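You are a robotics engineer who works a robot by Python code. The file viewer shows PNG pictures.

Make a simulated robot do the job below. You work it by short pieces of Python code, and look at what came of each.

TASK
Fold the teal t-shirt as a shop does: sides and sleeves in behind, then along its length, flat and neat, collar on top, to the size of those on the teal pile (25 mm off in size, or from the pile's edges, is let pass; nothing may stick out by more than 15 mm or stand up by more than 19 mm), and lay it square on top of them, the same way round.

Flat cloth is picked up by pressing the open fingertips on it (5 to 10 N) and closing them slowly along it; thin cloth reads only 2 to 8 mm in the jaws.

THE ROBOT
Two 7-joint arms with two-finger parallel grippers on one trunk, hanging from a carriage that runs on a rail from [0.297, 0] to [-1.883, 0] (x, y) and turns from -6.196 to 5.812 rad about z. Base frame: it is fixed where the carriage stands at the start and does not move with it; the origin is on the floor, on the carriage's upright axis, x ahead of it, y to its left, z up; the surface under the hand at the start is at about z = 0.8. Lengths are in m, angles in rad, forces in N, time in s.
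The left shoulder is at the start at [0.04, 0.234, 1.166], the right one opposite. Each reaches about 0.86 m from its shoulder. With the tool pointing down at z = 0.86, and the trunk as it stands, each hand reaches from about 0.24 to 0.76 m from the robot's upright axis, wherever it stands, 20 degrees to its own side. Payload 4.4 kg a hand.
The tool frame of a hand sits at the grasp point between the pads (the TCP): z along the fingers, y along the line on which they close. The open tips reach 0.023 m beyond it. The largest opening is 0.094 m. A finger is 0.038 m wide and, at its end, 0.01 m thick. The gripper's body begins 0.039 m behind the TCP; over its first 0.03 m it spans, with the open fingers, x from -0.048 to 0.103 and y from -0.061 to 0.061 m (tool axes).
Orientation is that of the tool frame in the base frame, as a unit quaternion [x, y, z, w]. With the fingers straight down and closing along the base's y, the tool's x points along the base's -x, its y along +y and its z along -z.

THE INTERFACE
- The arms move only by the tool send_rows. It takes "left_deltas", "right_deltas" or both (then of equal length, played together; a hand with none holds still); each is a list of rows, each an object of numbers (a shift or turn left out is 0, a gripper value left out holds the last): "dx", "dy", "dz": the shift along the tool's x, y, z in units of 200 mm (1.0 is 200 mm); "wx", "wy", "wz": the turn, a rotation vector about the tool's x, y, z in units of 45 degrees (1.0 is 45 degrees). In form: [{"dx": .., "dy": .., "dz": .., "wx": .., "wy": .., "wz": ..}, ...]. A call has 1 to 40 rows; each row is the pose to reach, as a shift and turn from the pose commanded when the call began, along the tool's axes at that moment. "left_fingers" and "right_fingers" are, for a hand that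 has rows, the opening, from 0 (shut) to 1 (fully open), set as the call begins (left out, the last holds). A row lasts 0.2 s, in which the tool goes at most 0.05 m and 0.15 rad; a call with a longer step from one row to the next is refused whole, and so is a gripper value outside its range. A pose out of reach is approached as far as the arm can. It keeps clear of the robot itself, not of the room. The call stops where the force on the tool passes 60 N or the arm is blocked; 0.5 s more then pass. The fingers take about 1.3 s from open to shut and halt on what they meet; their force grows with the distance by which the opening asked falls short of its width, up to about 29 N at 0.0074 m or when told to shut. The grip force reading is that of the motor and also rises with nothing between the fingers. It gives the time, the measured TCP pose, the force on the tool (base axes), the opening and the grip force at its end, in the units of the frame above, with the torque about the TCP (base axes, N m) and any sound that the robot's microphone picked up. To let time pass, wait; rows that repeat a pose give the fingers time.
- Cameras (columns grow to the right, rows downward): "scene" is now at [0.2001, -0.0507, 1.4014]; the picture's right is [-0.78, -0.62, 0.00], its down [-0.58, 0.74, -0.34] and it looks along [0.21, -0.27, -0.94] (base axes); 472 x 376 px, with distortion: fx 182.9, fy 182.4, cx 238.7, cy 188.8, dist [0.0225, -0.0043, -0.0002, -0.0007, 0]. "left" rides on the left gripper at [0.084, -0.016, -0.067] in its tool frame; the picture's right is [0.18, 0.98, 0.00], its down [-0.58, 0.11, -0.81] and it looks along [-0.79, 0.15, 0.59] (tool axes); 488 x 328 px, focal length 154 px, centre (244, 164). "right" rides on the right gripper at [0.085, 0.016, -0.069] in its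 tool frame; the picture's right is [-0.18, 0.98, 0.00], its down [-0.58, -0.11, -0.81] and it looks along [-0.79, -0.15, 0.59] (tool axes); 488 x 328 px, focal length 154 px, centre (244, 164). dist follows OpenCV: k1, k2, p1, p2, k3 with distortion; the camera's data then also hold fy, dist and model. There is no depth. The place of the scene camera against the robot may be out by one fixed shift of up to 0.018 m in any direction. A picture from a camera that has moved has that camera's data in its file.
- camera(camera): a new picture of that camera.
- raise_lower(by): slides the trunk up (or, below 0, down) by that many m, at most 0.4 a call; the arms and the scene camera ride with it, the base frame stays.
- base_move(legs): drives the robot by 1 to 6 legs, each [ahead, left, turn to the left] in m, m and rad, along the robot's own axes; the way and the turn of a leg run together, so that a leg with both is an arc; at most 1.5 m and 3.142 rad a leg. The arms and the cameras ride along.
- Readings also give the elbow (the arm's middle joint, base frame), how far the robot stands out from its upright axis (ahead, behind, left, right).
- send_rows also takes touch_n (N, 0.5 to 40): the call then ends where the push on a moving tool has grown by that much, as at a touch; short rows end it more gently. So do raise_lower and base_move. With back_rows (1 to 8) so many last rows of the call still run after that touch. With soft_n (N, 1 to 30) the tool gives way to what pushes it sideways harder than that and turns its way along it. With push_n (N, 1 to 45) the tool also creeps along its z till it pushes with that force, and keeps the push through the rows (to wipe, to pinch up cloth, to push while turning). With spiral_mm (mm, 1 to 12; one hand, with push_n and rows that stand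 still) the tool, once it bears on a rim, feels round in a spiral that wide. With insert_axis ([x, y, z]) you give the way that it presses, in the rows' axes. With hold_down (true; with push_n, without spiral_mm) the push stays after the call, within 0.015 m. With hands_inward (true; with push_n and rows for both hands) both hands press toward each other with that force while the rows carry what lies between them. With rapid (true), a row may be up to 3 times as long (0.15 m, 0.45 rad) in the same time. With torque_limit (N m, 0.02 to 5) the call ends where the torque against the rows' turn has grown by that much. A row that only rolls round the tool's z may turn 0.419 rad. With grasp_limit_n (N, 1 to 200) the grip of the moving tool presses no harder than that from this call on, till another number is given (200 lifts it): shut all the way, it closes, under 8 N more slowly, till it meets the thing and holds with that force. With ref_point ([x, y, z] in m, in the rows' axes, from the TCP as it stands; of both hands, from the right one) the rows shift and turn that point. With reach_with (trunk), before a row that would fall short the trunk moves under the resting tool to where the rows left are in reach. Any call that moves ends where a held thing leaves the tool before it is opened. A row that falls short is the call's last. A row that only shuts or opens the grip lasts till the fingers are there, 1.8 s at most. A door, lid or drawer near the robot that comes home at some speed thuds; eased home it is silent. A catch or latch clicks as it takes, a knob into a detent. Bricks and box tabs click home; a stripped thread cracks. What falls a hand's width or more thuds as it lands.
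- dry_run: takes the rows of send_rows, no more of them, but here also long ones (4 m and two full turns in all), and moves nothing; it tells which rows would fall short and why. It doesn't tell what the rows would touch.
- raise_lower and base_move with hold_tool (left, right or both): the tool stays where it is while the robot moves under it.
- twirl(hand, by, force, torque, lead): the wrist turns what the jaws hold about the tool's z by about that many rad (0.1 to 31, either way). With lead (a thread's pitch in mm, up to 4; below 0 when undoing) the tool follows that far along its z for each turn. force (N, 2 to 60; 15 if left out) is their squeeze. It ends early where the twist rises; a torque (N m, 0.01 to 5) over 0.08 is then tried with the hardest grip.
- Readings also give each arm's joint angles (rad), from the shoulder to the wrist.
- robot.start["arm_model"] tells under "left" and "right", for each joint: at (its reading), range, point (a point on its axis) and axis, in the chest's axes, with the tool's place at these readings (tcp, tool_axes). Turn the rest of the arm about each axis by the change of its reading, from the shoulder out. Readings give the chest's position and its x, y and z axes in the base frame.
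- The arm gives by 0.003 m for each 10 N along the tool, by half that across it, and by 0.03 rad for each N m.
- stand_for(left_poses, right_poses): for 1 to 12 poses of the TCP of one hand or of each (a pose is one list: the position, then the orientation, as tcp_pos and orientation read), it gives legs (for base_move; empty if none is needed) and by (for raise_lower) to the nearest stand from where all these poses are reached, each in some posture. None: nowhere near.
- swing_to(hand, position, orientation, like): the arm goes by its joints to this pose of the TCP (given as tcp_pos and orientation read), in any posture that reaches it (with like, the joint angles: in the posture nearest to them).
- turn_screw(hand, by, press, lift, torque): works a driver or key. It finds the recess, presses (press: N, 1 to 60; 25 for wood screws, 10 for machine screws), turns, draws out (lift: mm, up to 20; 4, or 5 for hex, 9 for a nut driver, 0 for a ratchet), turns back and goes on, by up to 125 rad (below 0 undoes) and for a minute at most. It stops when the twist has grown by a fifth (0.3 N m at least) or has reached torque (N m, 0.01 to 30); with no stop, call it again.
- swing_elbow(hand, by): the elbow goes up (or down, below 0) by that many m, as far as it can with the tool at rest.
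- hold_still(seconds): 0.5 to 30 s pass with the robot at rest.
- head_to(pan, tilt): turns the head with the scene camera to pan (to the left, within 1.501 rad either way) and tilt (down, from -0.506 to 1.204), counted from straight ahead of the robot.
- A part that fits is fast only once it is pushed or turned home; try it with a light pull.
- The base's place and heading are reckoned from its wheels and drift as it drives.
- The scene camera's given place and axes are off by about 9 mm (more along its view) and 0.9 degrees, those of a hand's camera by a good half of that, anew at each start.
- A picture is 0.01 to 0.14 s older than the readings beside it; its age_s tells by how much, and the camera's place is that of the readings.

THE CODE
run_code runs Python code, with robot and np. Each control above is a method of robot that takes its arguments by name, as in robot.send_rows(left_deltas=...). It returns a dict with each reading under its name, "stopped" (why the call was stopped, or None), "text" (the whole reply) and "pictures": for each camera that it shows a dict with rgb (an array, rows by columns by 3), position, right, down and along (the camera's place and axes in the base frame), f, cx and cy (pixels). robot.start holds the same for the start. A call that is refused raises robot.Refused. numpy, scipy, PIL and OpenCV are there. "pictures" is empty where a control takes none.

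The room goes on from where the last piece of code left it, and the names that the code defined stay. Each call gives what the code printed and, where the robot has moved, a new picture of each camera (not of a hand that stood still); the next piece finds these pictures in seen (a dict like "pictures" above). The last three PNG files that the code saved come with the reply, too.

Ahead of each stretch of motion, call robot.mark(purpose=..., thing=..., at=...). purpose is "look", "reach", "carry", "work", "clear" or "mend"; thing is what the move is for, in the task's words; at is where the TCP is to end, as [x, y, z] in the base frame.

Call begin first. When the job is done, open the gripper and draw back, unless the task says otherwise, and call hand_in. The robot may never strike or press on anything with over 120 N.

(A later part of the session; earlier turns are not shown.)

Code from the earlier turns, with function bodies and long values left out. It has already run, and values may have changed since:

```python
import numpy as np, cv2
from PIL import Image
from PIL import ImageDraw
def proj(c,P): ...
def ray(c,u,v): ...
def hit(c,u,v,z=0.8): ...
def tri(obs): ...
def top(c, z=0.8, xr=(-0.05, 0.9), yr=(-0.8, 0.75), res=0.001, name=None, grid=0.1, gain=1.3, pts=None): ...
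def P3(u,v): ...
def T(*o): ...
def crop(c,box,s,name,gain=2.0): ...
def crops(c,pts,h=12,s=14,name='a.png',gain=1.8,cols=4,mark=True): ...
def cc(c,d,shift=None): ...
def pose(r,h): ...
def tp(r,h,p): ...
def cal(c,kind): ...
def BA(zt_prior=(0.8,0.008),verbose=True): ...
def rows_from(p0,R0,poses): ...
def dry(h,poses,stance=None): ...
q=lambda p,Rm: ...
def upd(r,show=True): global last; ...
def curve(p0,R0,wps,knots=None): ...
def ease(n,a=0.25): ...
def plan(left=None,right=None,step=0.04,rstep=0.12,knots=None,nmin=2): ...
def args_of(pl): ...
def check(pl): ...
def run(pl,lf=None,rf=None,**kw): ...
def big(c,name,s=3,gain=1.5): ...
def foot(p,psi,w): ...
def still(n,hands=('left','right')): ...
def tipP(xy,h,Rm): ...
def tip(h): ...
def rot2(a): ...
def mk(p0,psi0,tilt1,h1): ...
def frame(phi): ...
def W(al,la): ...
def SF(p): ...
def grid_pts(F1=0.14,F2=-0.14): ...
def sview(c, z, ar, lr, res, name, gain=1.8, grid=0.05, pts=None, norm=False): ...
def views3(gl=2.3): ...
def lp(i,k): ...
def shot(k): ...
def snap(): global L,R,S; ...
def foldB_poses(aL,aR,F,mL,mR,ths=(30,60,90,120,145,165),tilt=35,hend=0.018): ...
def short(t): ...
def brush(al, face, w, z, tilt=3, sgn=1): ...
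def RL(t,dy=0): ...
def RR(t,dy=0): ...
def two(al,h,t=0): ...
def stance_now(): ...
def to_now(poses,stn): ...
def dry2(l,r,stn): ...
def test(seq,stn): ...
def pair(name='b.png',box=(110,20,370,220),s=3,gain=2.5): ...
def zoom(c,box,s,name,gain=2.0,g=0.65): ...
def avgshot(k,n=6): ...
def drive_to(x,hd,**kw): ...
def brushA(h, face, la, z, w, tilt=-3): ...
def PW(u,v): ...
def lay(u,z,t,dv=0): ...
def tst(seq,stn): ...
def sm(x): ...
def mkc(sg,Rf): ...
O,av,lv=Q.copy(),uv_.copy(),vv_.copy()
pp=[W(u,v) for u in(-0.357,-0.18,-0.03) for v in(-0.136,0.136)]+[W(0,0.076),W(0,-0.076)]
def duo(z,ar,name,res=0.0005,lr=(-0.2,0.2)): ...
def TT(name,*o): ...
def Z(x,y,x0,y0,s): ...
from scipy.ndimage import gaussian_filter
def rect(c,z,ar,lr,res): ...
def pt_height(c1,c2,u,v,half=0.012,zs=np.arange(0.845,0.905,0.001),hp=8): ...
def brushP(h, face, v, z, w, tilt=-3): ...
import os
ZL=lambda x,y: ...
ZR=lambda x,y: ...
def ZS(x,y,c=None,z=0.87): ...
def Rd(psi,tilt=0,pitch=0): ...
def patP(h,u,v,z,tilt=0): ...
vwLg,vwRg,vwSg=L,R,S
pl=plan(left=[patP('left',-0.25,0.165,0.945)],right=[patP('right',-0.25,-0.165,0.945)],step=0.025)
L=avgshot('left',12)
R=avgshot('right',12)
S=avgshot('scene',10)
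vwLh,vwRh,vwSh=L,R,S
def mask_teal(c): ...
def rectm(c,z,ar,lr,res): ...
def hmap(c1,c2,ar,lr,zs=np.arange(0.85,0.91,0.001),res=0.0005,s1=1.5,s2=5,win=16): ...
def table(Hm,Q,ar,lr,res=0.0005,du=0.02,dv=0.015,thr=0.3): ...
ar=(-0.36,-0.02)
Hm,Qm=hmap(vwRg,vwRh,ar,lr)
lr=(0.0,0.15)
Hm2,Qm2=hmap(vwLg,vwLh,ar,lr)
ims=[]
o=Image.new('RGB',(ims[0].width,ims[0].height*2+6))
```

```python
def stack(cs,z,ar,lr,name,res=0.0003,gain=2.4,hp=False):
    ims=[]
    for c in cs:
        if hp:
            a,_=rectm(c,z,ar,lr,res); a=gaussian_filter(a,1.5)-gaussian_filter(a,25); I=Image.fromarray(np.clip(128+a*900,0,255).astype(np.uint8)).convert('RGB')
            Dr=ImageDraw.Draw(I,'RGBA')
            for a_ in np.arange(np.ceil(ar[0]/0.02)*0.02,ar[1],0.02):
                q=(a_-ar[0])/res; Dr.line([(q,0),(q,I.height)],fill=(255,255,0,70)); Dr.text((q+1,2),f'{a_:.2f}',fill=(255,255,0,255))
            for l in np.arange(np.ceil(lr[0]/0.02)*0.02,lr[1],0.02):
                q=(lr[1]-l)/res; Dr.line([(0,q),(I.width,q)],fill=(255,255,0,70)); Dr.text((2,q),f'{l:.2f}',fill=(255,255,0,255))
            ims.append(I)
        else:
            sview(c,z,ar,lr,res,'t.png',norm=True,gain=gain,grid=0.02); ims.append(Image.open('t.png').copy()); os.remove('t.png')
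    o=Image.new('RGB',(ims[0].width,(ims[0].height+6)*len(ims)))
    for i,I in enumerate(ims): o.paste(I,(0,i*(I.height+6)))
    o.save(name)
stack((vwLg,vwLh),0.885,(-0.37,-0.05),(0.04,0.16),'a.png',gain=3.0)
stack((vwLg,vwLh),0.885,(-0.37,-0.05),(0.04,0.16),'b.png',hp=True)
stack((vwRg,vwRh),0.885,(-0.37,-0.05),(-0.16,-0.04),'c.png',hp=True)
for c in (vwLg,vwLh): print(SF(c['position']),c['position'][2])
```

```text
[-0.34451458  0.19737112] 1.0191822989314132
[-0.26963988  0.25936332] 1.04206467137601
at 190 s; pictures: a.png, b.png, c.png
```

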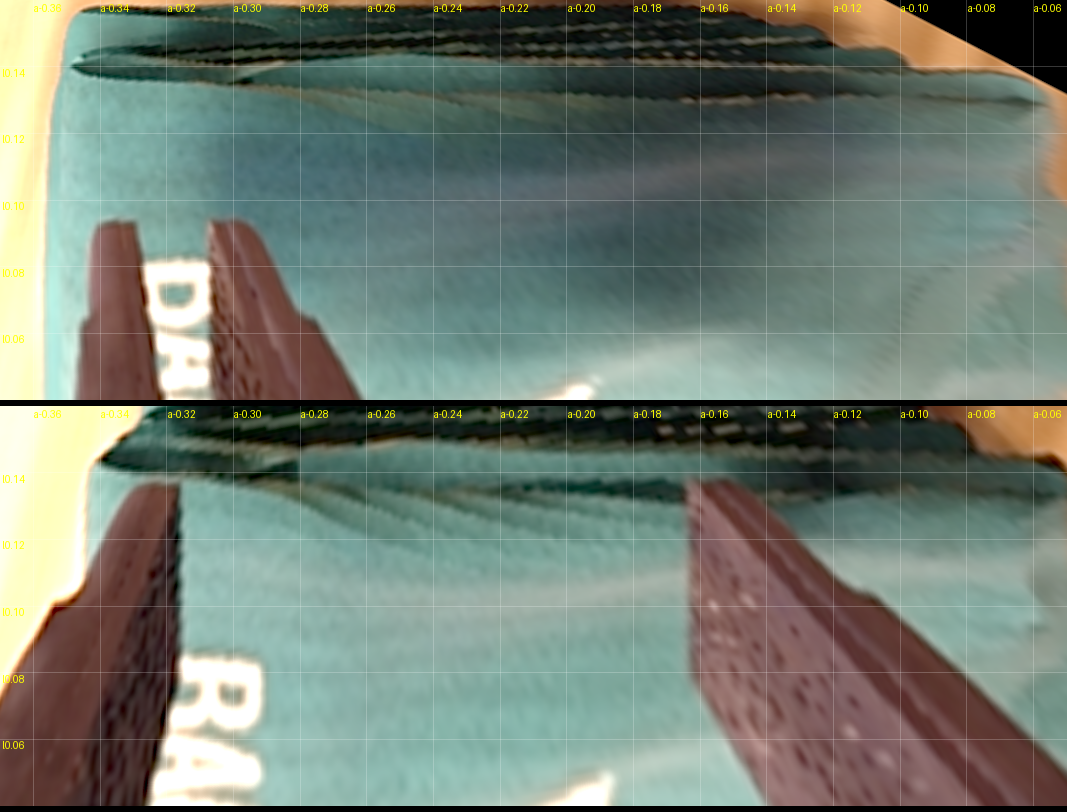

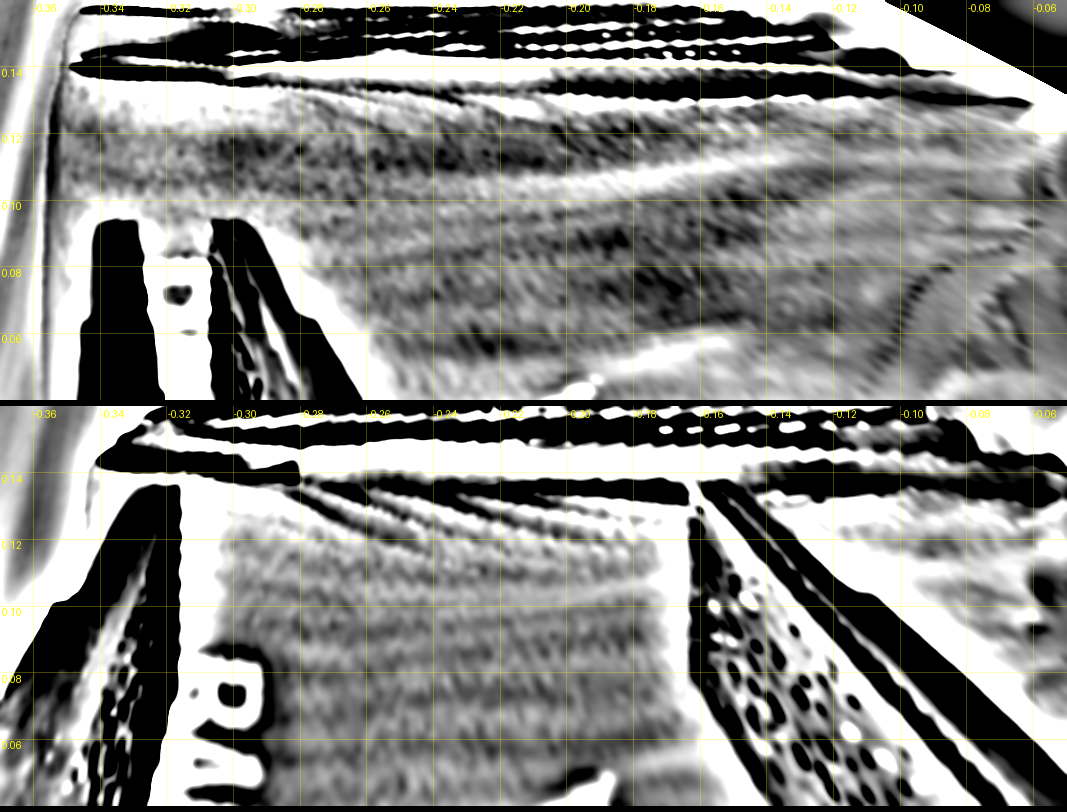

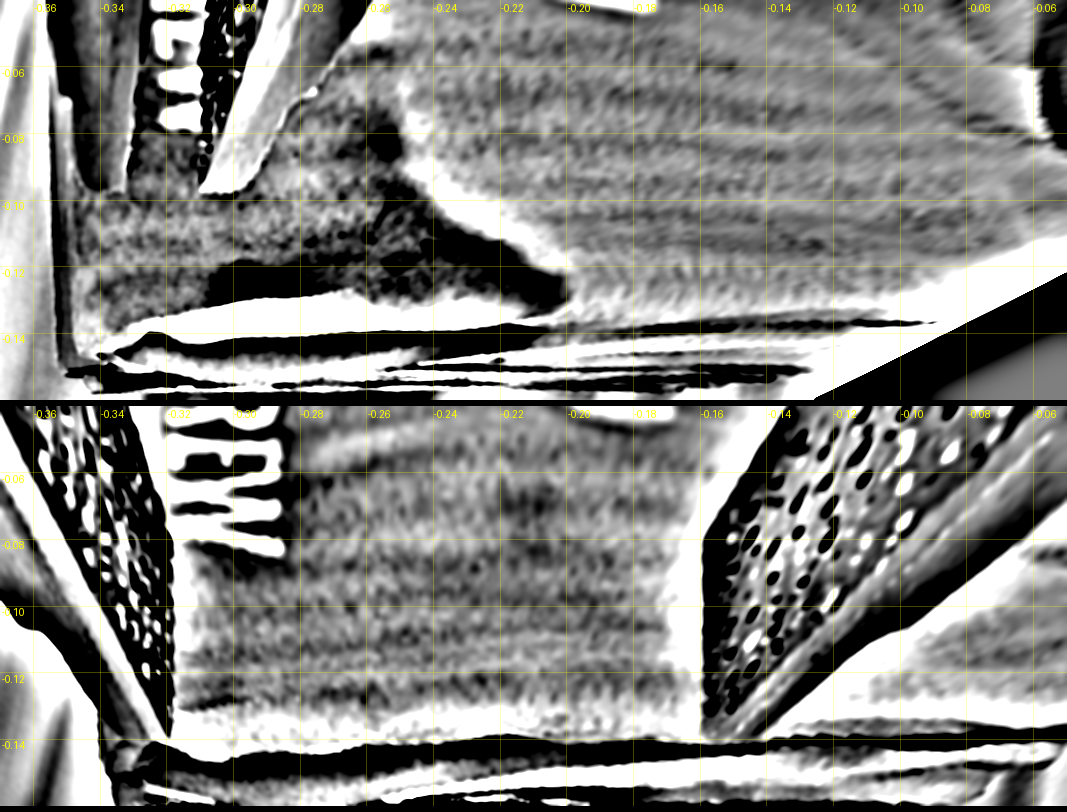

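```python
import itertools
def mask2(c,hand):
    rgb=cv2.GaussianBlur(np.asarray(c['rgb'],np.float32),(0,0),0.8)
    m=((rgb[...,1]>rgb[...,0]*1.05)&(rgb[...,1]>rgb[...,2]*0.8)).astype(np.uint8)
    return cv2.erode(m,np.ones((3,3),np.uint8)).astype(np.float32)
def prep(c,z,ar,lr,res,msk):
    As=np.arange(ar[0],ar[1],res); Ls=np.arange(lr[1],lr[0],-res); Lg,Ag=np.meshgrid(Ls,As,indexing='ij')
    XY=O+Ag[...,None]*av+Lg[...,None]*lv
    uv=proj(c,np.concatenate([XY,np.full_like(Ag,z)[...,None]],-1)).astype(np.float32)
    g=np.log(np.asarray(c['rgb'],np.float32)[...,1]+4)
    a=cv2.remap(g,uv[...,0],uv[...,1],cv2.INTER_CUBIC); m=(cv2.remap(msk,uv[...,0],uv[...,1],cv2.INTER_LINEAR)>0.99).astype(np.float32)
    G=lambda x,s: cv2.GaussianBlur(x,(0,0),s)
    a=G(a*m,1.2)/(G(m,1.2)+1e-3)-G(a*m,3.5)/(G(m,3.5)+1e-3); a*=m
    return a/np.sqrt(G(a*a,5)/(G(m,5)+1e-3)+2e-6),m
def multi(cs,ar,lr,zs=np.arange(0.86,0.905,0.001),res=0.0007,win=9,pairs=None):
    ms=[mask2(c,None) for c in cs]; sc=[]
    for z in zs:
        P=[prep(c,z,ar,lr,res,m) for c,m in zip(cs,ms)]
        s=0
        for i,j in (pairs or itertools.combinations(range(len(cs)),2)): s=s+P[i][0]*P[j][0]
        sc.append(cv2.GaussianBlur(s.astype(np.float32),(0,0),win))
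    sc=np.array(sc); return zs[sc.argmax(0)],sc.max(0),sc
ar=(-0.36,0.0); lr=(-0.145,0.145)
Hm,Qm,scv=multi([vwLg,vwLh,vwRg,vwRh],ar,lr)
table(Hm,Qm,ar,lr,res=0.0007,thr=0.3,dv=0.01)
col=cv2.applyColorMap(np.clip((Hm-0.865)/0.03*255,0,255).astype(np.uint8),cv2.COLORMAP_JET)[...,::-1]*(Qm>0.3)[...,None]
Image.fromarray(col.astype(np.uint8)).resize((Hm.shape[1]*2,Hm.shape[0]*2)).save('a.png')
```

```text
-0.35 -0.33 -0.31 -0.29 -0.27 -0.25 -0.23 -0.21 -0.19 -0.17 -0.15 -0.13 -0.11 -0.09 -0.07 -0.05 -0.03 -0.01
 0.135     .     .   860     .     .   879   867   882   880   881     .     .     .     .     .     .     .     .
 0.125     .     .   875   872   883   882   883   881   878   879     .     .     .   886   861   872     .     .
 0.115     .     .     .   885   889   892   893   892   891     .     .     .   883   886   862   864     .     .
 0.105     .     .   881   883   887   865   862     .   885   883     .   861     .     .     .   871     .     .
 0.095     .     .   879   882   886   861   883   881   880   877   864   860     .     .   876   878   863     .
 0.085     .     .     .   882   885   883   880   879   878   876   870   860   869   874   875   876   860     .
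 0.075     .     .     .     .   877   871   880   876   876   876   869   872   869   875   875   877     .     .
 0.065     .     .     .     .   877   871   880   881   882   881   870   877   874   875   875   876   867     .
 0.055     .     .     .     .   881   883   880   881   886   885   882   862   875   879     .   865     .     .
 0.045     .     .     .     .     .   884   885   880   873   881   874   877   875   879   878     .     .     .
 0.035     .     .     .     .     .   869   873   872   873   874   875   867   879   879   879     .   863     .
 0.025     .     .     .     .     .   873   873   872   897   874   875   876   877     .     .     .     .     .
 0.015     .     .     .     .     .     .   873   901   900   874   875   875   866     .     .     .     .     .
 0.005     .     .     .     .     .   889   863   904   899   874   875   865   864     .     .     .     .     .
-0.005     .     .     .     .     .     .   863     .     .   874   874   865   868   879   869     .     .     .
-0.015     .     .     .     .     .     .   874     .     .   883   874   865   872     .   869   869     .     .
-0.025     .     .     .     .     .   879   874   875     .     .   871   870   860     .     .   869     .     .
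-0.035     .     .     .     .     .   877   881   879     .   869   884   867   872     .     .     .     .     .
-0.045     .     .     .     .     .   877   877   886     .   870   884   873   864   880     .     .     .     .
-0.055     .     .     .     .     .   884   886   886   882   882   875   868   865   874   875     .     .     .
-0.065     .     .     .     .   870   883   885   885   882   881   880   863     .   869   875     .     .     .
-0.075     .     .     .     .   880   881   881   882   880   878     .   864   870   869   870     .     .     .
-0.085     .     .     .     .   880   881   880   880   879   877     .     .     .   865     .   880   864   863
-0.095     .     .   879   879   881   882   881   880   879   878   861     .     .     .   880   881     .   860
-0.105     .     .   879   879   881   882     .     .     .     .     .     .     .     .   879   883     .     .
-0.115     .     .   880   880   882     .     .   904   905     .     .     .     .     .   880   883     .     .
-0.125     .     .     .   882   882     .     .   905   890   889     .     .   884   886   883     .     .     .
-0.135     .     .   874   876   874   876   881   880   873   872   868   868   878   865   871     .     .     .
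at 190 s; pictures: a.png
```

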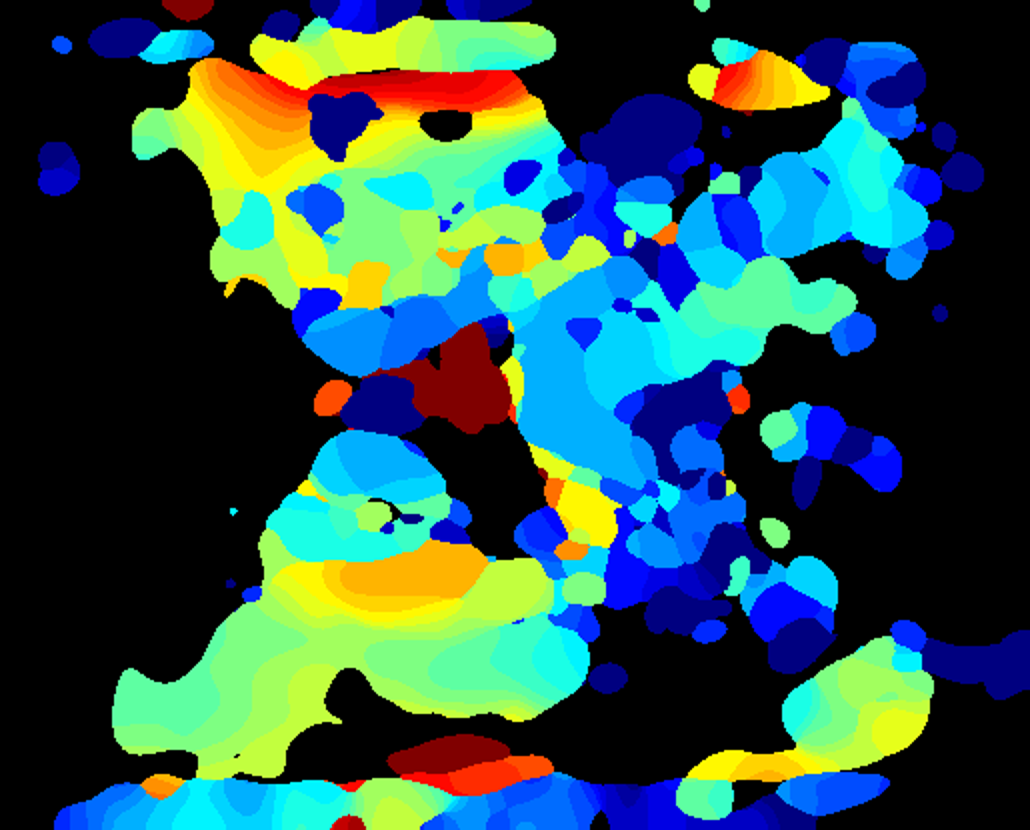

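```python
wl=[(-0.232,0.125,0.918),(-0.225,0.108,0.897),(-0.225,0.109,0.884),(-0.225,0.114,0.875)]
wr=[(-0.232,-0.127,0.918),(-0.222,-0.111,0.897),(-0.222,-0.111,0.884),(-0.222,-0.114,0.875)]
pl=plan(left=[patP('left',*w) for w in wl],right=[patP('right',*w) for w in wr],step=0.014)
check(pl)
robot.mark(purpose='work',thing='folded teal t-shirt, pat the side folds flat',at=[float(x) for x in pl['left'][-1][0]])
r=run(pl,lf=0.055,rf=0.055)
print(SF(tip('left')),tip('left')[2],SF(tip('right')),tip('right')[2])
if r['stopped'] is None:
    r=upd(robot.send_rows(**still(6),push_n=8))
print(SF(tip('left')),tip('left')[2],SF(tip('right')),tip('right')[2])
L=avgshot('left',5); R=avgshot('right',5); S=avgshot('scene',5)
zoom(L,(60,20,440,220),3,'a.png',gain=2.2)
zoom(R,(50,20,430,220),3,'b.png',gain=2.2)
```

```text
11 rows: every row is in reach
t 192.5 stopped: None
  left [0.3385 0.4901 0.8984] psi 12.5 z [ 0.01  0.   -1.  ] F [-0.3, -1.2, 1.7] w 0.0549 g 0.0 elb [0.062, 0.591, 1.204]
  right [0.3894 0.2673 0.8983] psi -167.7 z [ 0. -0. -1.] F [1.7, 0.2, 1.4] w 0.055 g 0.0 elb [0.562, 0.002, 1.14]
   ["left joints allow a turn about the tool's z of: [2.094, -4.014]", "right joints allow a turn about the tool's z of: [3.142, -3.491]"]
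[-0.22402623  0.11445514] 0.8754004598684776 [-0.2223     -0.11419287] 0.8753000920025761
t 193.9 stopped: None
  left [0.3386 0.49   0.8928] psi 12.5 z [ 0.01  0.   -1.  ] F [-1.1, -1.0, 7.8] w 0.0549 g 0.1 elb [0.063, 0.591, 1.201]
  right [0.3896 0.2683 0.8923] psi -167.7 z [-0. -0. -1.] F [-0.1, -2.8, 3.7] w 0.055 g 0.0 elb [0.56, 0.002, 1.137]
   ["left joints allow a turn about the tool's z of: [2.094, -4.014]", "right joints allow a turn about the tool's z of: [3.142, -3.491]"]
[-0.22395003  0.114336  ] 0.8698004598684776 [-0.22191874 -0.11322328] 0.869300046001334
at 194 s; pictures: scene, right, left, a.png, b.png
```

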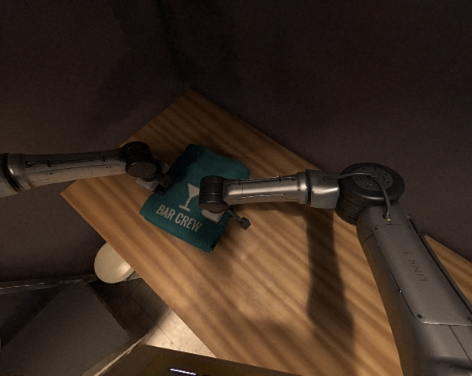

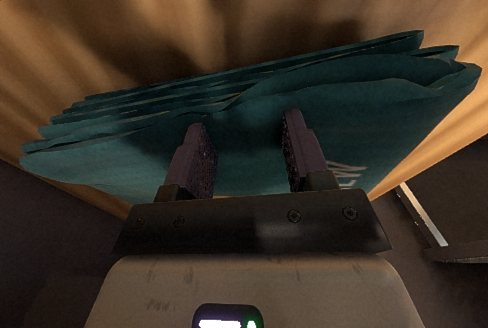

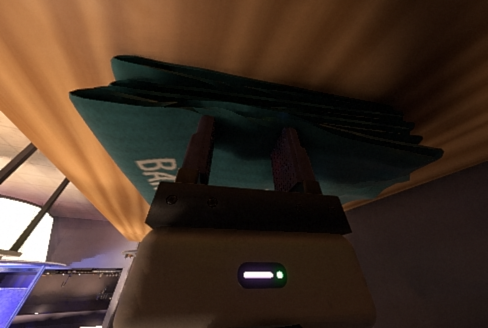

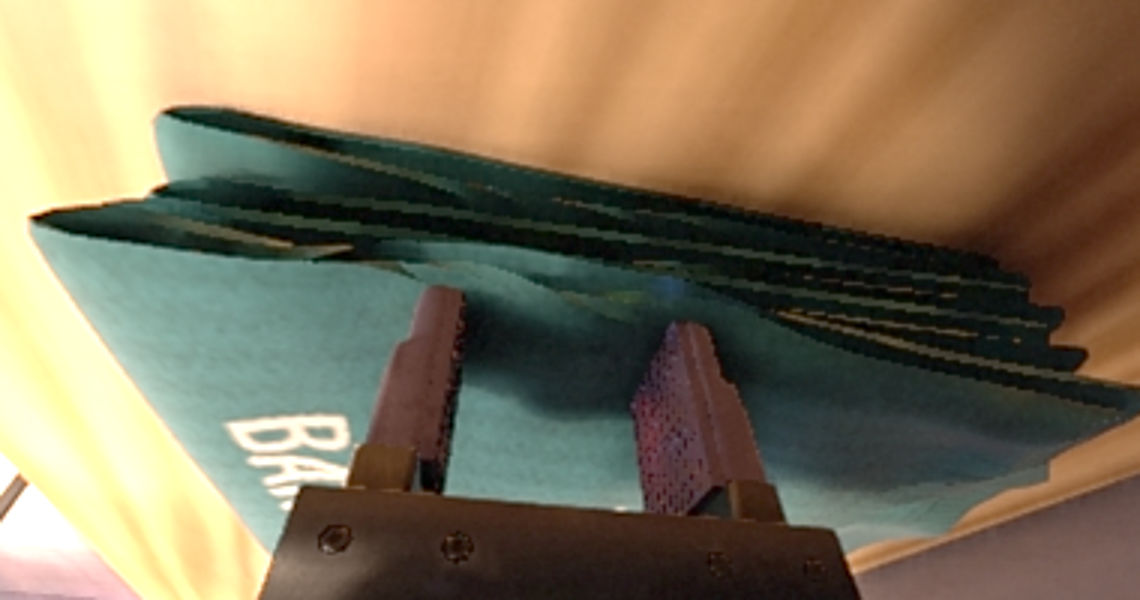

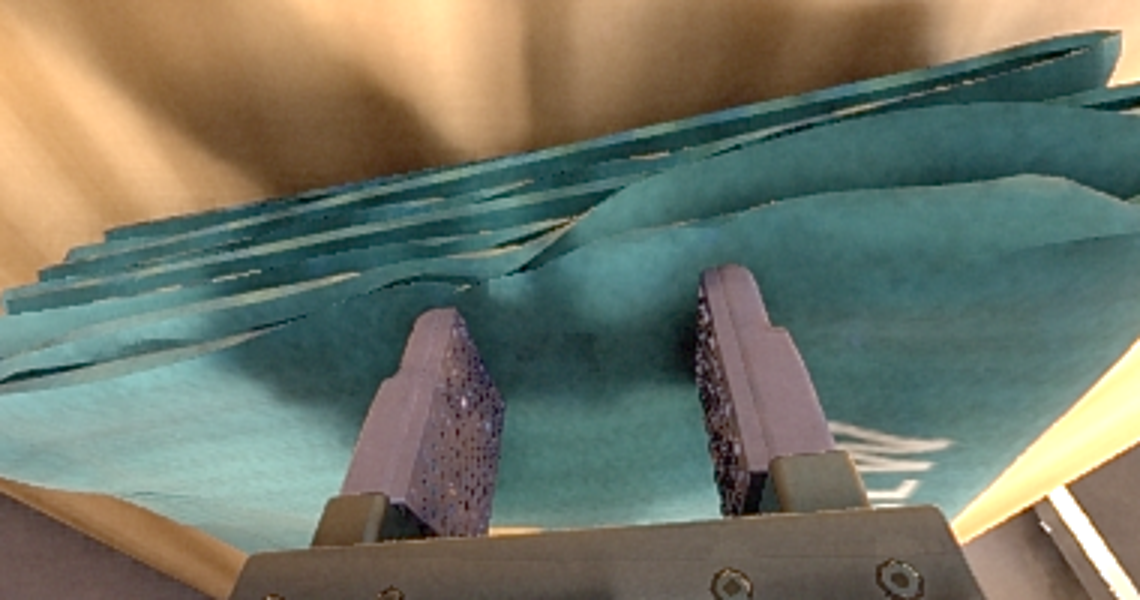

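```python
wl=[(-0.224,0.114,0.892),(-0.20,0.113,0.912),(-0.14,0.112,0.918)]
wr=[(-0.222,-0.113,0.892),(-0.20,-0.113,0.912),(-0.14,-0.113,0.918)]
pl=plan(left=[patP('left',*w) for w in wl],right=[patP('right',*w) for w in wr],step=0.022)
check(pl)
robot.mark(purpose='reach',thing='folded teal t-shirt, side folds near the shoulders',at=[float(x) for x in pl['left'][-1][0]])
r=run(pl)
L=avgshot('left',12); R=avgshot('right',12); S=avgshot('scene',8)
vwLi,vwRi,vwSi=L,R,S
zoom(L,(0,0,400,220),3,'a.png',gain=2.2)
zoom(R,(90,0,488,220),3,'b.png',gain=2.2)
sview(S,0.87,(-0.42,0.08),(-0.2,0.2),0.0005,'c.png',norm=True,gain=2.2,pts=pp)
```

```text
8 rows: every row is in reach
t 196.0 stopped: None
  left [0.4209 0.5055 0.9391] psi 12.3 z [-0. -0. -1.] F [0.2, 0.9, -1.5] w 0.055 g 0.1 elb [0.123, 0.582, 1.211]
  right [0.4691 0.2855 0.9396] psi -167.7 z [-0. -0. -1.] F [-0.4, -3.0, -0.6] w 0.055 g 0.2 elb [0.581, -0.014, 1.169]
   ["left joints allow a turn about the tool's z of: [1.92, -4.014]", "right joints allow a turn about the tool's z of: [3.142, -3.142]"]
at 196 s; pictures: scene, right, left, a.png, b.png, c.png
```

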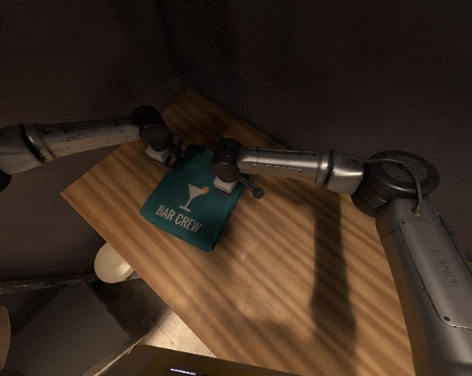

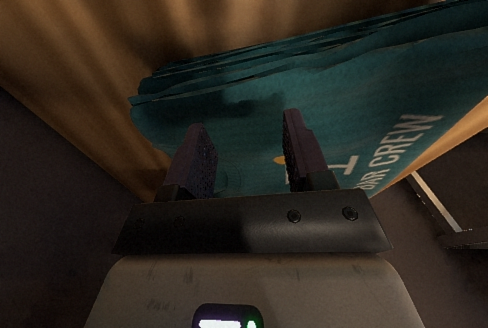

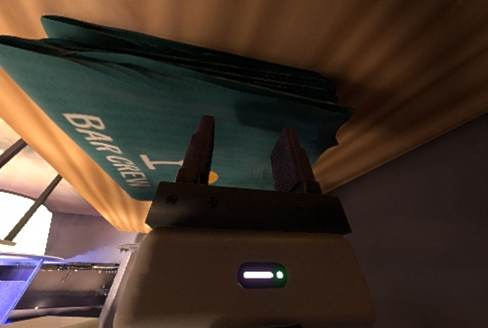

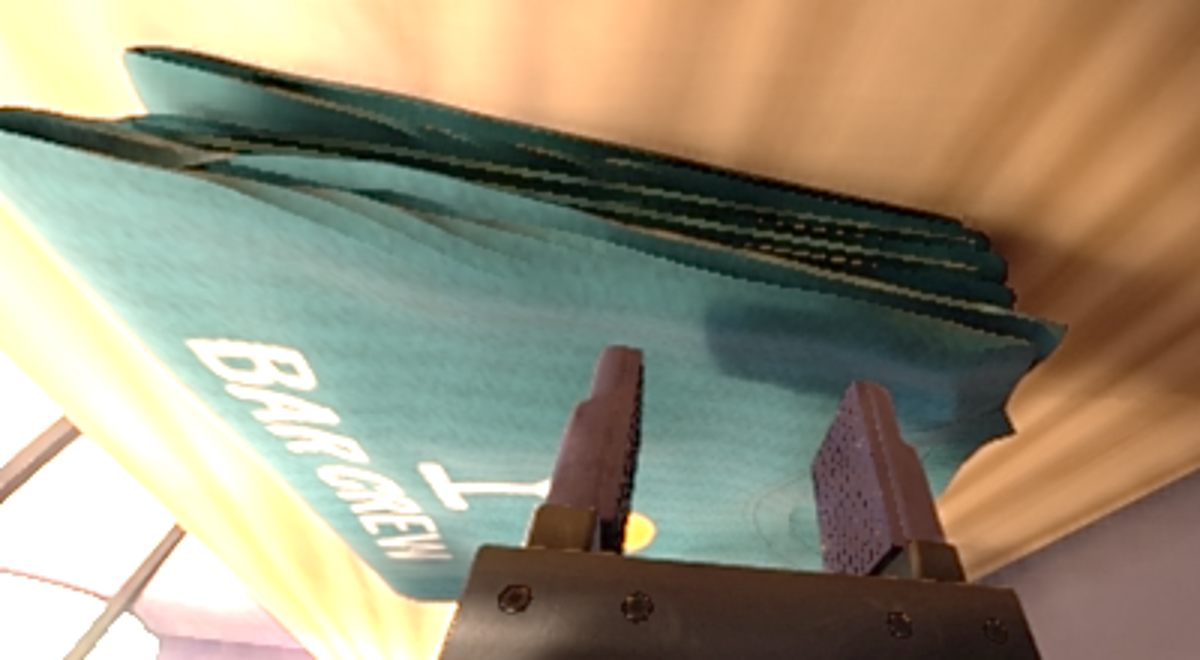

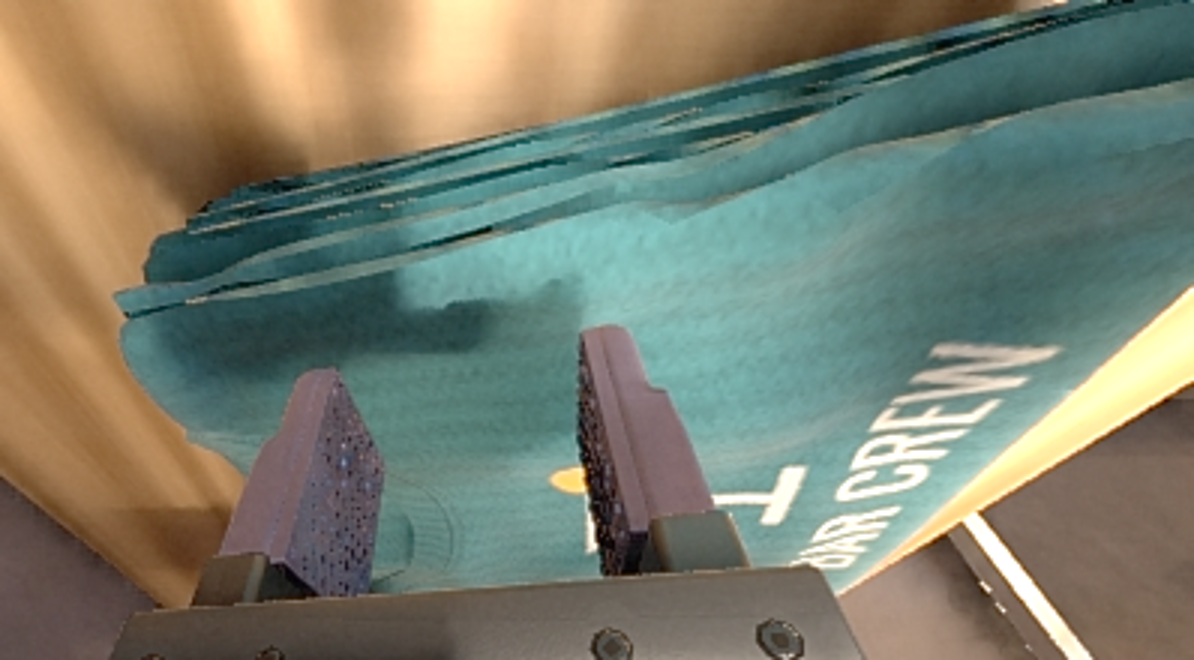

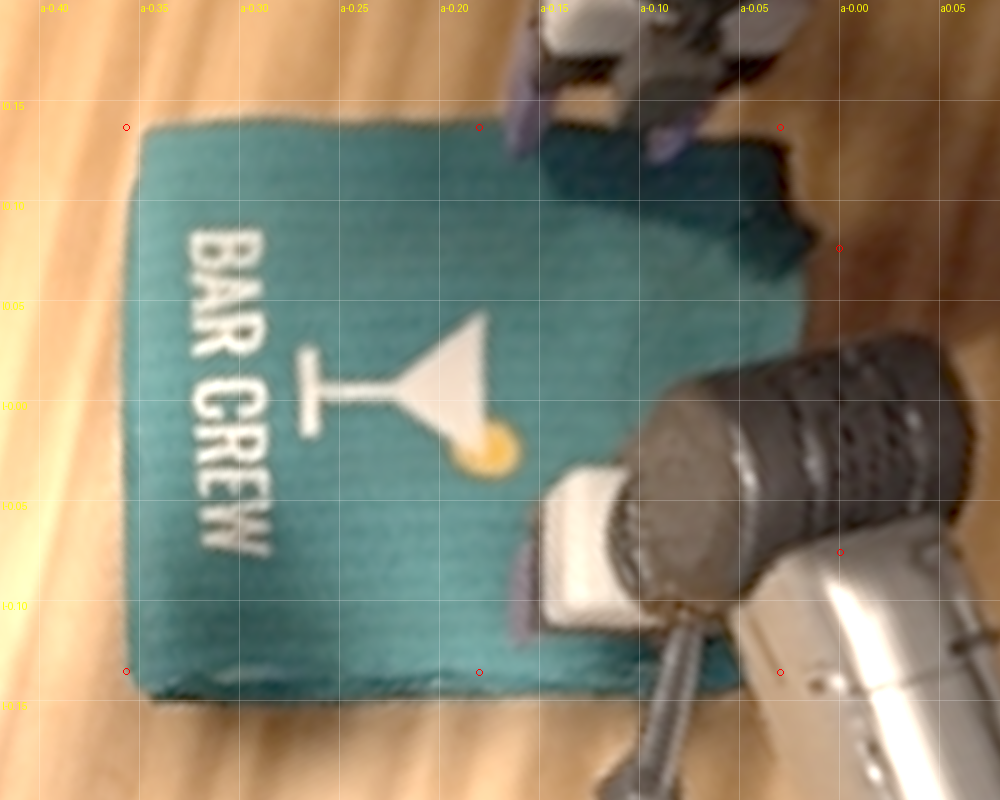

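```python
wl=[(-0.118,0.108,0.896),(-0.116,0.109,0.884),(-0.116,0.113,0.874)]
wr=[(-0.118,-0.111,0.896),(-0.116,-0.111,0.884),(-0.116,-0.113,0.874)]
pl=plan(left=[patP('left',*w) for w in wl],right=[patP('right',*w) for w in wr],step=0.014)
robot.mark(purpose='work',thing='folded teal t-shirt, pat the side folds flat',at=[float(x) for x in pl['left'][-1][0]])
r=run(pl)
if r['stopped'] is None:
    r=upd(robot.send_rows(**still(6),push_n=8))
print(SF(tip('left')),tip('left')[2],SF(tip('right')),tip('right')[2])
wl=[(-0.116,0.113,0.892),(-0.12,0.120,0.915),(-0.135,0.135,0.93)]
wr=[(-0.116,-0.113,0.892),(-0.12,-0.120,0.915),(-0.135,-0.135,0.93)]
pl=plan(left=[patP('left',*w) for w in wl],right=[patP('right',*w) for w in wr],step=0.022)
robot.mark(purpose='clear',thing='folded teal t-shirt',at=[float(x) for x in pl['left'][-1][0]])
r=run(pl)
L=avgshot('left',14); R=avgshot('right',14); S=avgshot('scene',8)
vwLj,vwRj,vwSj=L,R,S
zoom(L,(0,0,400,220),3,'a.png',gain=2.2)
zoom(R,(90,0,488,220),3,'b.png',gain=2.2)
sview(S,0.87,(-0.42,0.08),(-0.2,0.2),0.0005,'c.png',norm=True,gain=2.2,pts=pp)
```

```text
t 197.6 stopped: None
  left [0.4448 0.5126 0.8975] psi 12.3 z [-0. -0. -1.] F [-0.7, -1.1, 2.2] w 0.055 g 0.1 elb [0.151, 0.569, 1.19]
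  right [0.4931 0.2918 0.897 ] psi -167.2 z [ 0.01  0.   -1.  ] F [0.1, 0.2, 1.0] w 0.055 g 0.1 elb [0.574, -0.012, 1.15]
   ["left joints allow a turn about the tool's z of: [1.92, -4.014]", "right joints allow a turn about the tool's z of: [3.491, -3.142]"]
t 199.2 stopped: None
  left [0.4449 0.5129 0.8916] psi 12.3 z [-0. -0. -1.] F [-1.5, -1.7, 5.3] w 0.0549 g 0.1 elb [0.151, 0.568, 1.187]
  right [0.493  0.2922 0.8909] psi -167.3 z [ 0.01  0.   -1.  ] F [0.2, -2.7, 8.1] w 0.055 g 0.1 elb [0.572, -0.011, 1.146]
   ["left joints allow a turn about the tool's z of: [1.92, -4.014]", "right joints allow a turn about the tool's z of: [3.491, -3.142]"]
[-0.11539156  0.11373122] 0.86860023000575 [-0.11562657 -0.11200472] 0.8679004597260033
t 200.6 stopped: None
  left [0.4202 0.5284 0.9509] psi 12.9 z [ 0.    0.01 -1.  ] F [-0.4, -0.5, -3.4] w 0.055 g 0.0 elb [0.115, 0.584, 1.216]
  right [0.479  0.2643 0.9512] psi -167.7 z [-0. -0. -1.] F [0.7, -0.4, -0.5] w 0.055 g 0.1 elb [0.594, -0.035, 1.175]
   ["left joints allow a turn about the tool's z of: [1.92, -4.014]", "right joints allow a turn about the tool's z of: [3.142, -3.142]"]
at 201 s; pictures: scene, right, left, a.png, b.png, c.png
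```

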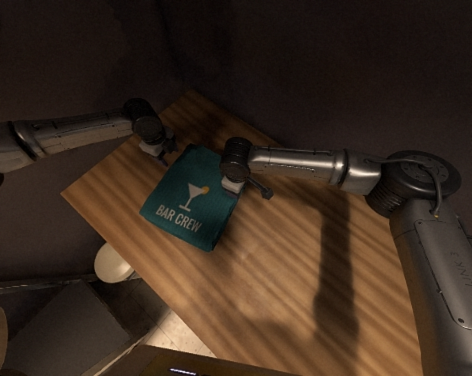

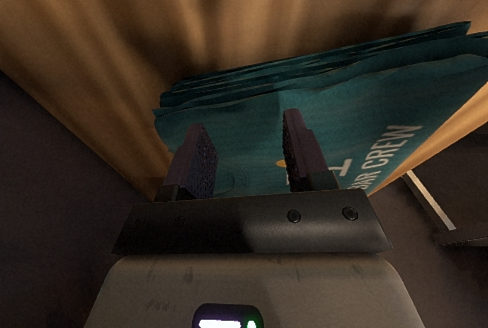

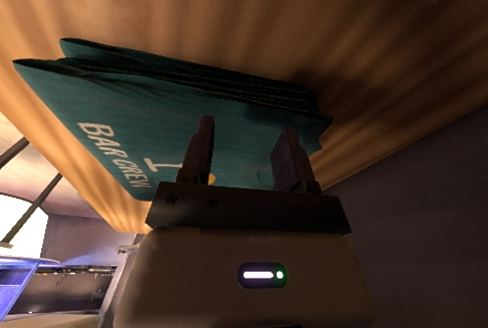

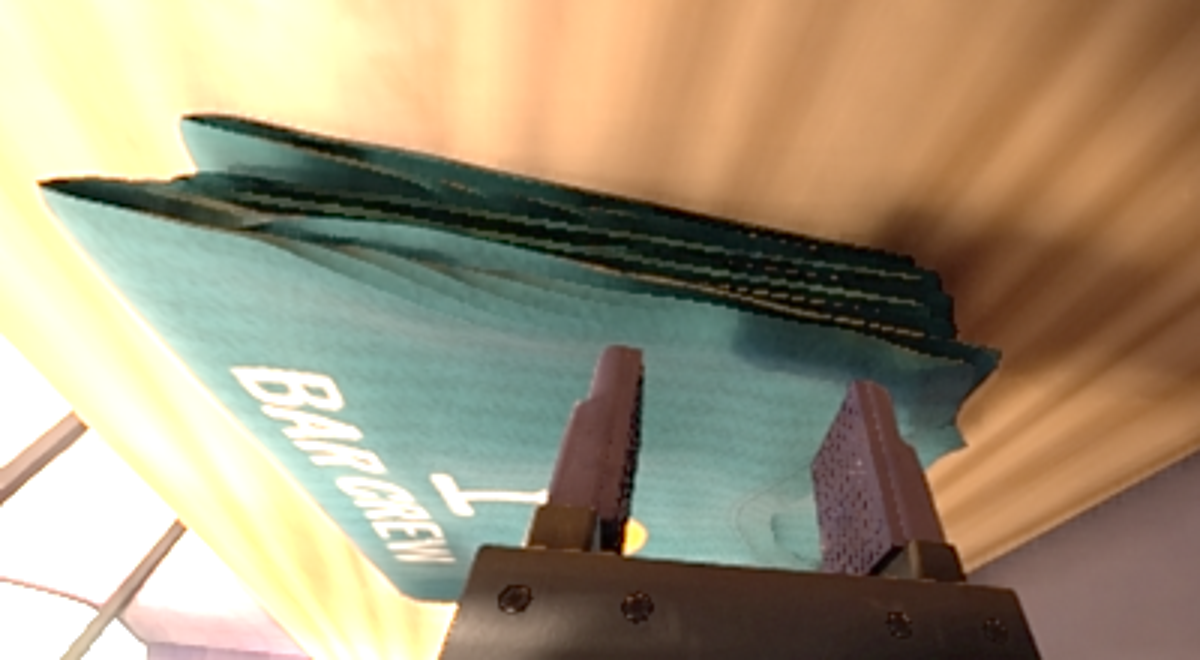

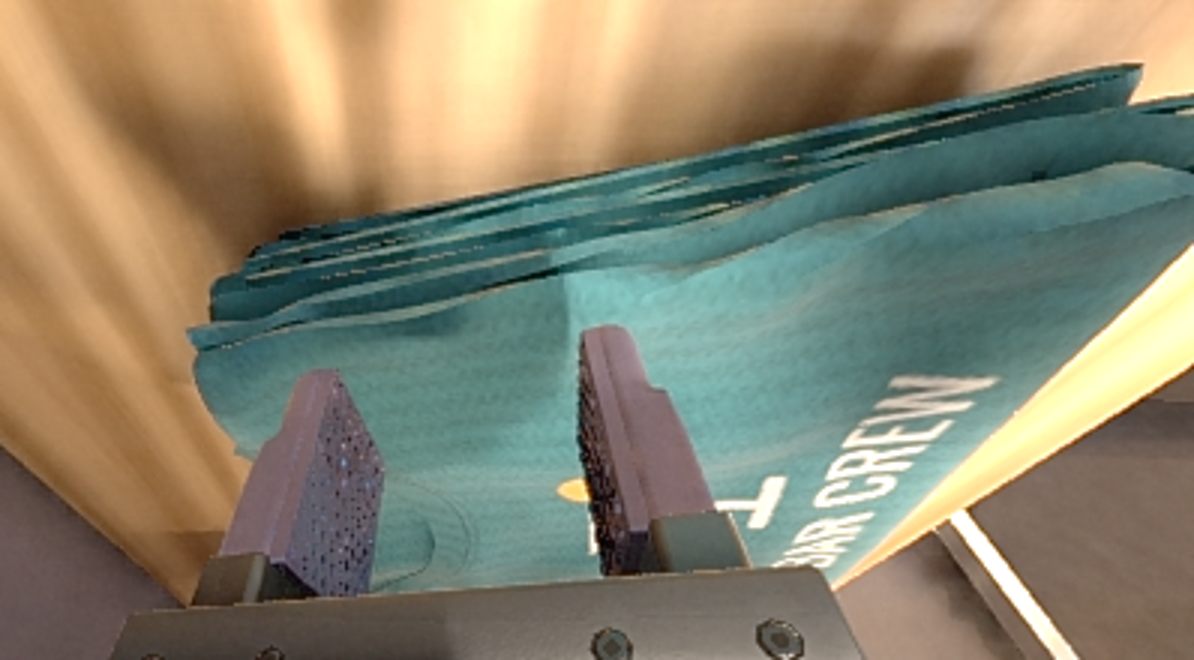

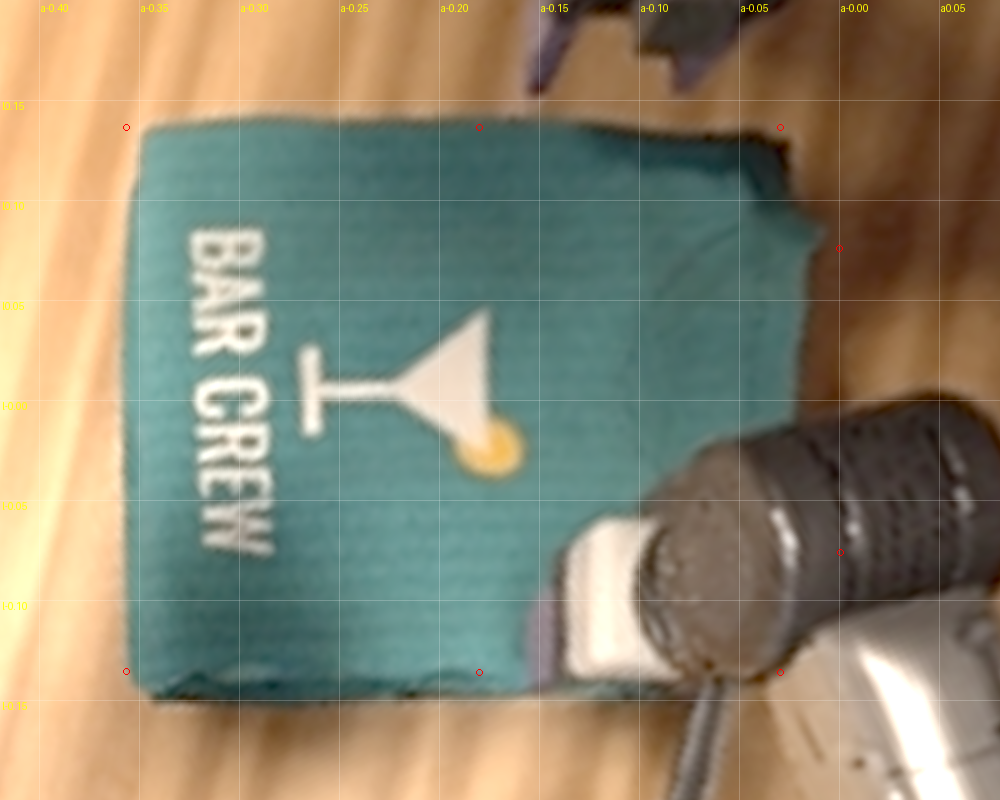

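```python
pl=plan(left=[patP('left',-0.205,0.175,0.955)],right=[patP('right',-0.205,-0.175,0.955)],step=0.025)
robot.mark(purpose='clear',thing='folded teal t-shirt',at=[float(x) for x in pl['left'][-1][0]])
r=run(pl,lf=0.094,rf=0.094)
L=avgshot('left',14); R=avgshot('right',14); S=avgshot('scene',8)
vwLk,vwRk,vwSk=L,R,S
zoom(L,(90,30,410,210),4,'a.png',gain=2.2)
zoom(R,(80,30,400,210),4,'b.png',gain=2.0)
ar=(-0.36,0.0); lr=(-0.145,0.145)
Hm,Qm,scv=multi([vwLj,vwLk,vwRj,vwRk],ar,lr,pairs=[(0,1),(2,3)])
table(Hm,Qm,ar,lr,res=0.0007,thr=0.25,dv=0.01)
col=cv2.applyColorMap(np.clip((Hm-0.865)/0.03*255,0,255).astype(np.uint8),cv2.COLORMAP_JET)[...,::-1]*(Qm>0.25)[...,None]
Image.fromarray(col.astype(np.uint8)).resize((Hm.shape[1]*2,Hm.shape[0]*2)).save('c.png')
```

```text
t 202.1 stopped: None
  left [0.3442 0.5537 0.9781] psi 12.3 z [-0.  0. -1.] F [-0.1, -0.1, -1.9] w 0.0941 g 0.0 elb [0.036, 0.597, 1.237]
  right [0.4203 0.2126 0.9783] psi -167.8 z [-0. -0. -1.] F [0.9, -0.7, -0.6] w 0.0941 g 0.0 elb [0.604, -0.054, 1.185]
   ["left joints allow a turn about the tool's z of: [1.745, -4.014]", "right joints allow a turn about the tool's z of: [2.793, -3.491]"]
       -0.35 -0.33 -0.31 -0.29 -0.27 -0.25 -0.23 -0.21 -0.19 -0.17 -0.15 -0.13 -0.11 -0.09 -0.07 -0.05 -0.03 -0.01
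 0.135     .   873   881     .   882   895   886   882   880   874   870     .     .     .   890     .     .     .
 0.125     .   867   866     .   874   885   885   871   883   882   880   880     .     .     .     .     .     .
 0.115     .   879   881     .   862   883   876   882   882   880   878   877     .     .     .     .     .     .
 0.105     .   879   880     .   879   878   878   877   878     .   875   876     .     .     .     .     .     .
 0.095     .   879     .     .   877   877   876   875   876   862   874   874   873     .     .     .     .     .
 0.085     .   878     .     .   877   876   875   875     .   864   872   869   873     .     .     .     .     .
 0.075     .     .     .     .   878   877   877   877     .   864   874   872   872     .   871   869     .     .
 0.065     .     .     .     .   880   878   878   878     .   878   876   874   874   874   874   872     .     .
 0.055     .     .     .     .   882   879   881   881     .   880   875   877   877   877   872   875     .     .
 0.045     .     .     .     .   882   881   882   882     .   880   876   876   879   879   874   877     .     .
 0.035     .     .     .   871   883   882   882     .     .   875   876   875   877   878   876   875     .     .
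 0.025     .     .     .     .   883   878   868     .     .   875   876   875   877   876   878   876     .     .
 0.015     .     .     .   881   868   875   868     .     .   875   876   875   873   874   867   866     .     .
 0.005     .     .     .   881   882   865   865     .     .   875   875   875   872   873   867     .     .     .
-0.005     .     .     .   865   881   865     .     .     .   876   875   874   872   872   869     .     .     .
-0.015     .     .     .     .   880   877   878     .     .   889   876   872   871   869   867     .     .     .
-0.025     .     .     .     .   878   877   879     .     .   899   876   872   870   871   866     .     .     .
-0.035     .     .     .     .   877   875   888     .     .     .   877   875   874   871   865   860     .     .
-0.045     .     .     .     .   878   874   887     .     .     .   879   864   874   869   863   865     .     .
-0.055     .     .     .     .   881   885   887     .     .     .   881   866   860     .   869     .     .     .
-0.065     .     .     .     .   881   884   886     .     .   879   880   877   875     .     .     .     .     .
-0.075     .     .     .     .   881   882   882   883     .   878   878   877   875     .     .     .     .     .
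-0.085     .     .     .     .   880   879   881   880     .   878   876   876   876     .     .     .     .     .
-0.095     .     .     .     .   879   879   880   880     .     .   877   876   876     .     .     .     .     .
-0.105     .   872     .     .   879   879   881   881     .     .   877   876   876     .     .     .   876     .
-0.115     .   869     .     .   881   881   892   885   884     .   878   878   878     .     .   883     .     .
-0.125     .   871   879     .   885   885   860   887   886   884   879   880   860     .     .   884   864     .
-0.135     .     .   879   870   868   886   871   874   866   872   868   861   866   862   873   876     .     .
at 202 s; pictures: scene, right, left, a.png, b.png, c.png
```

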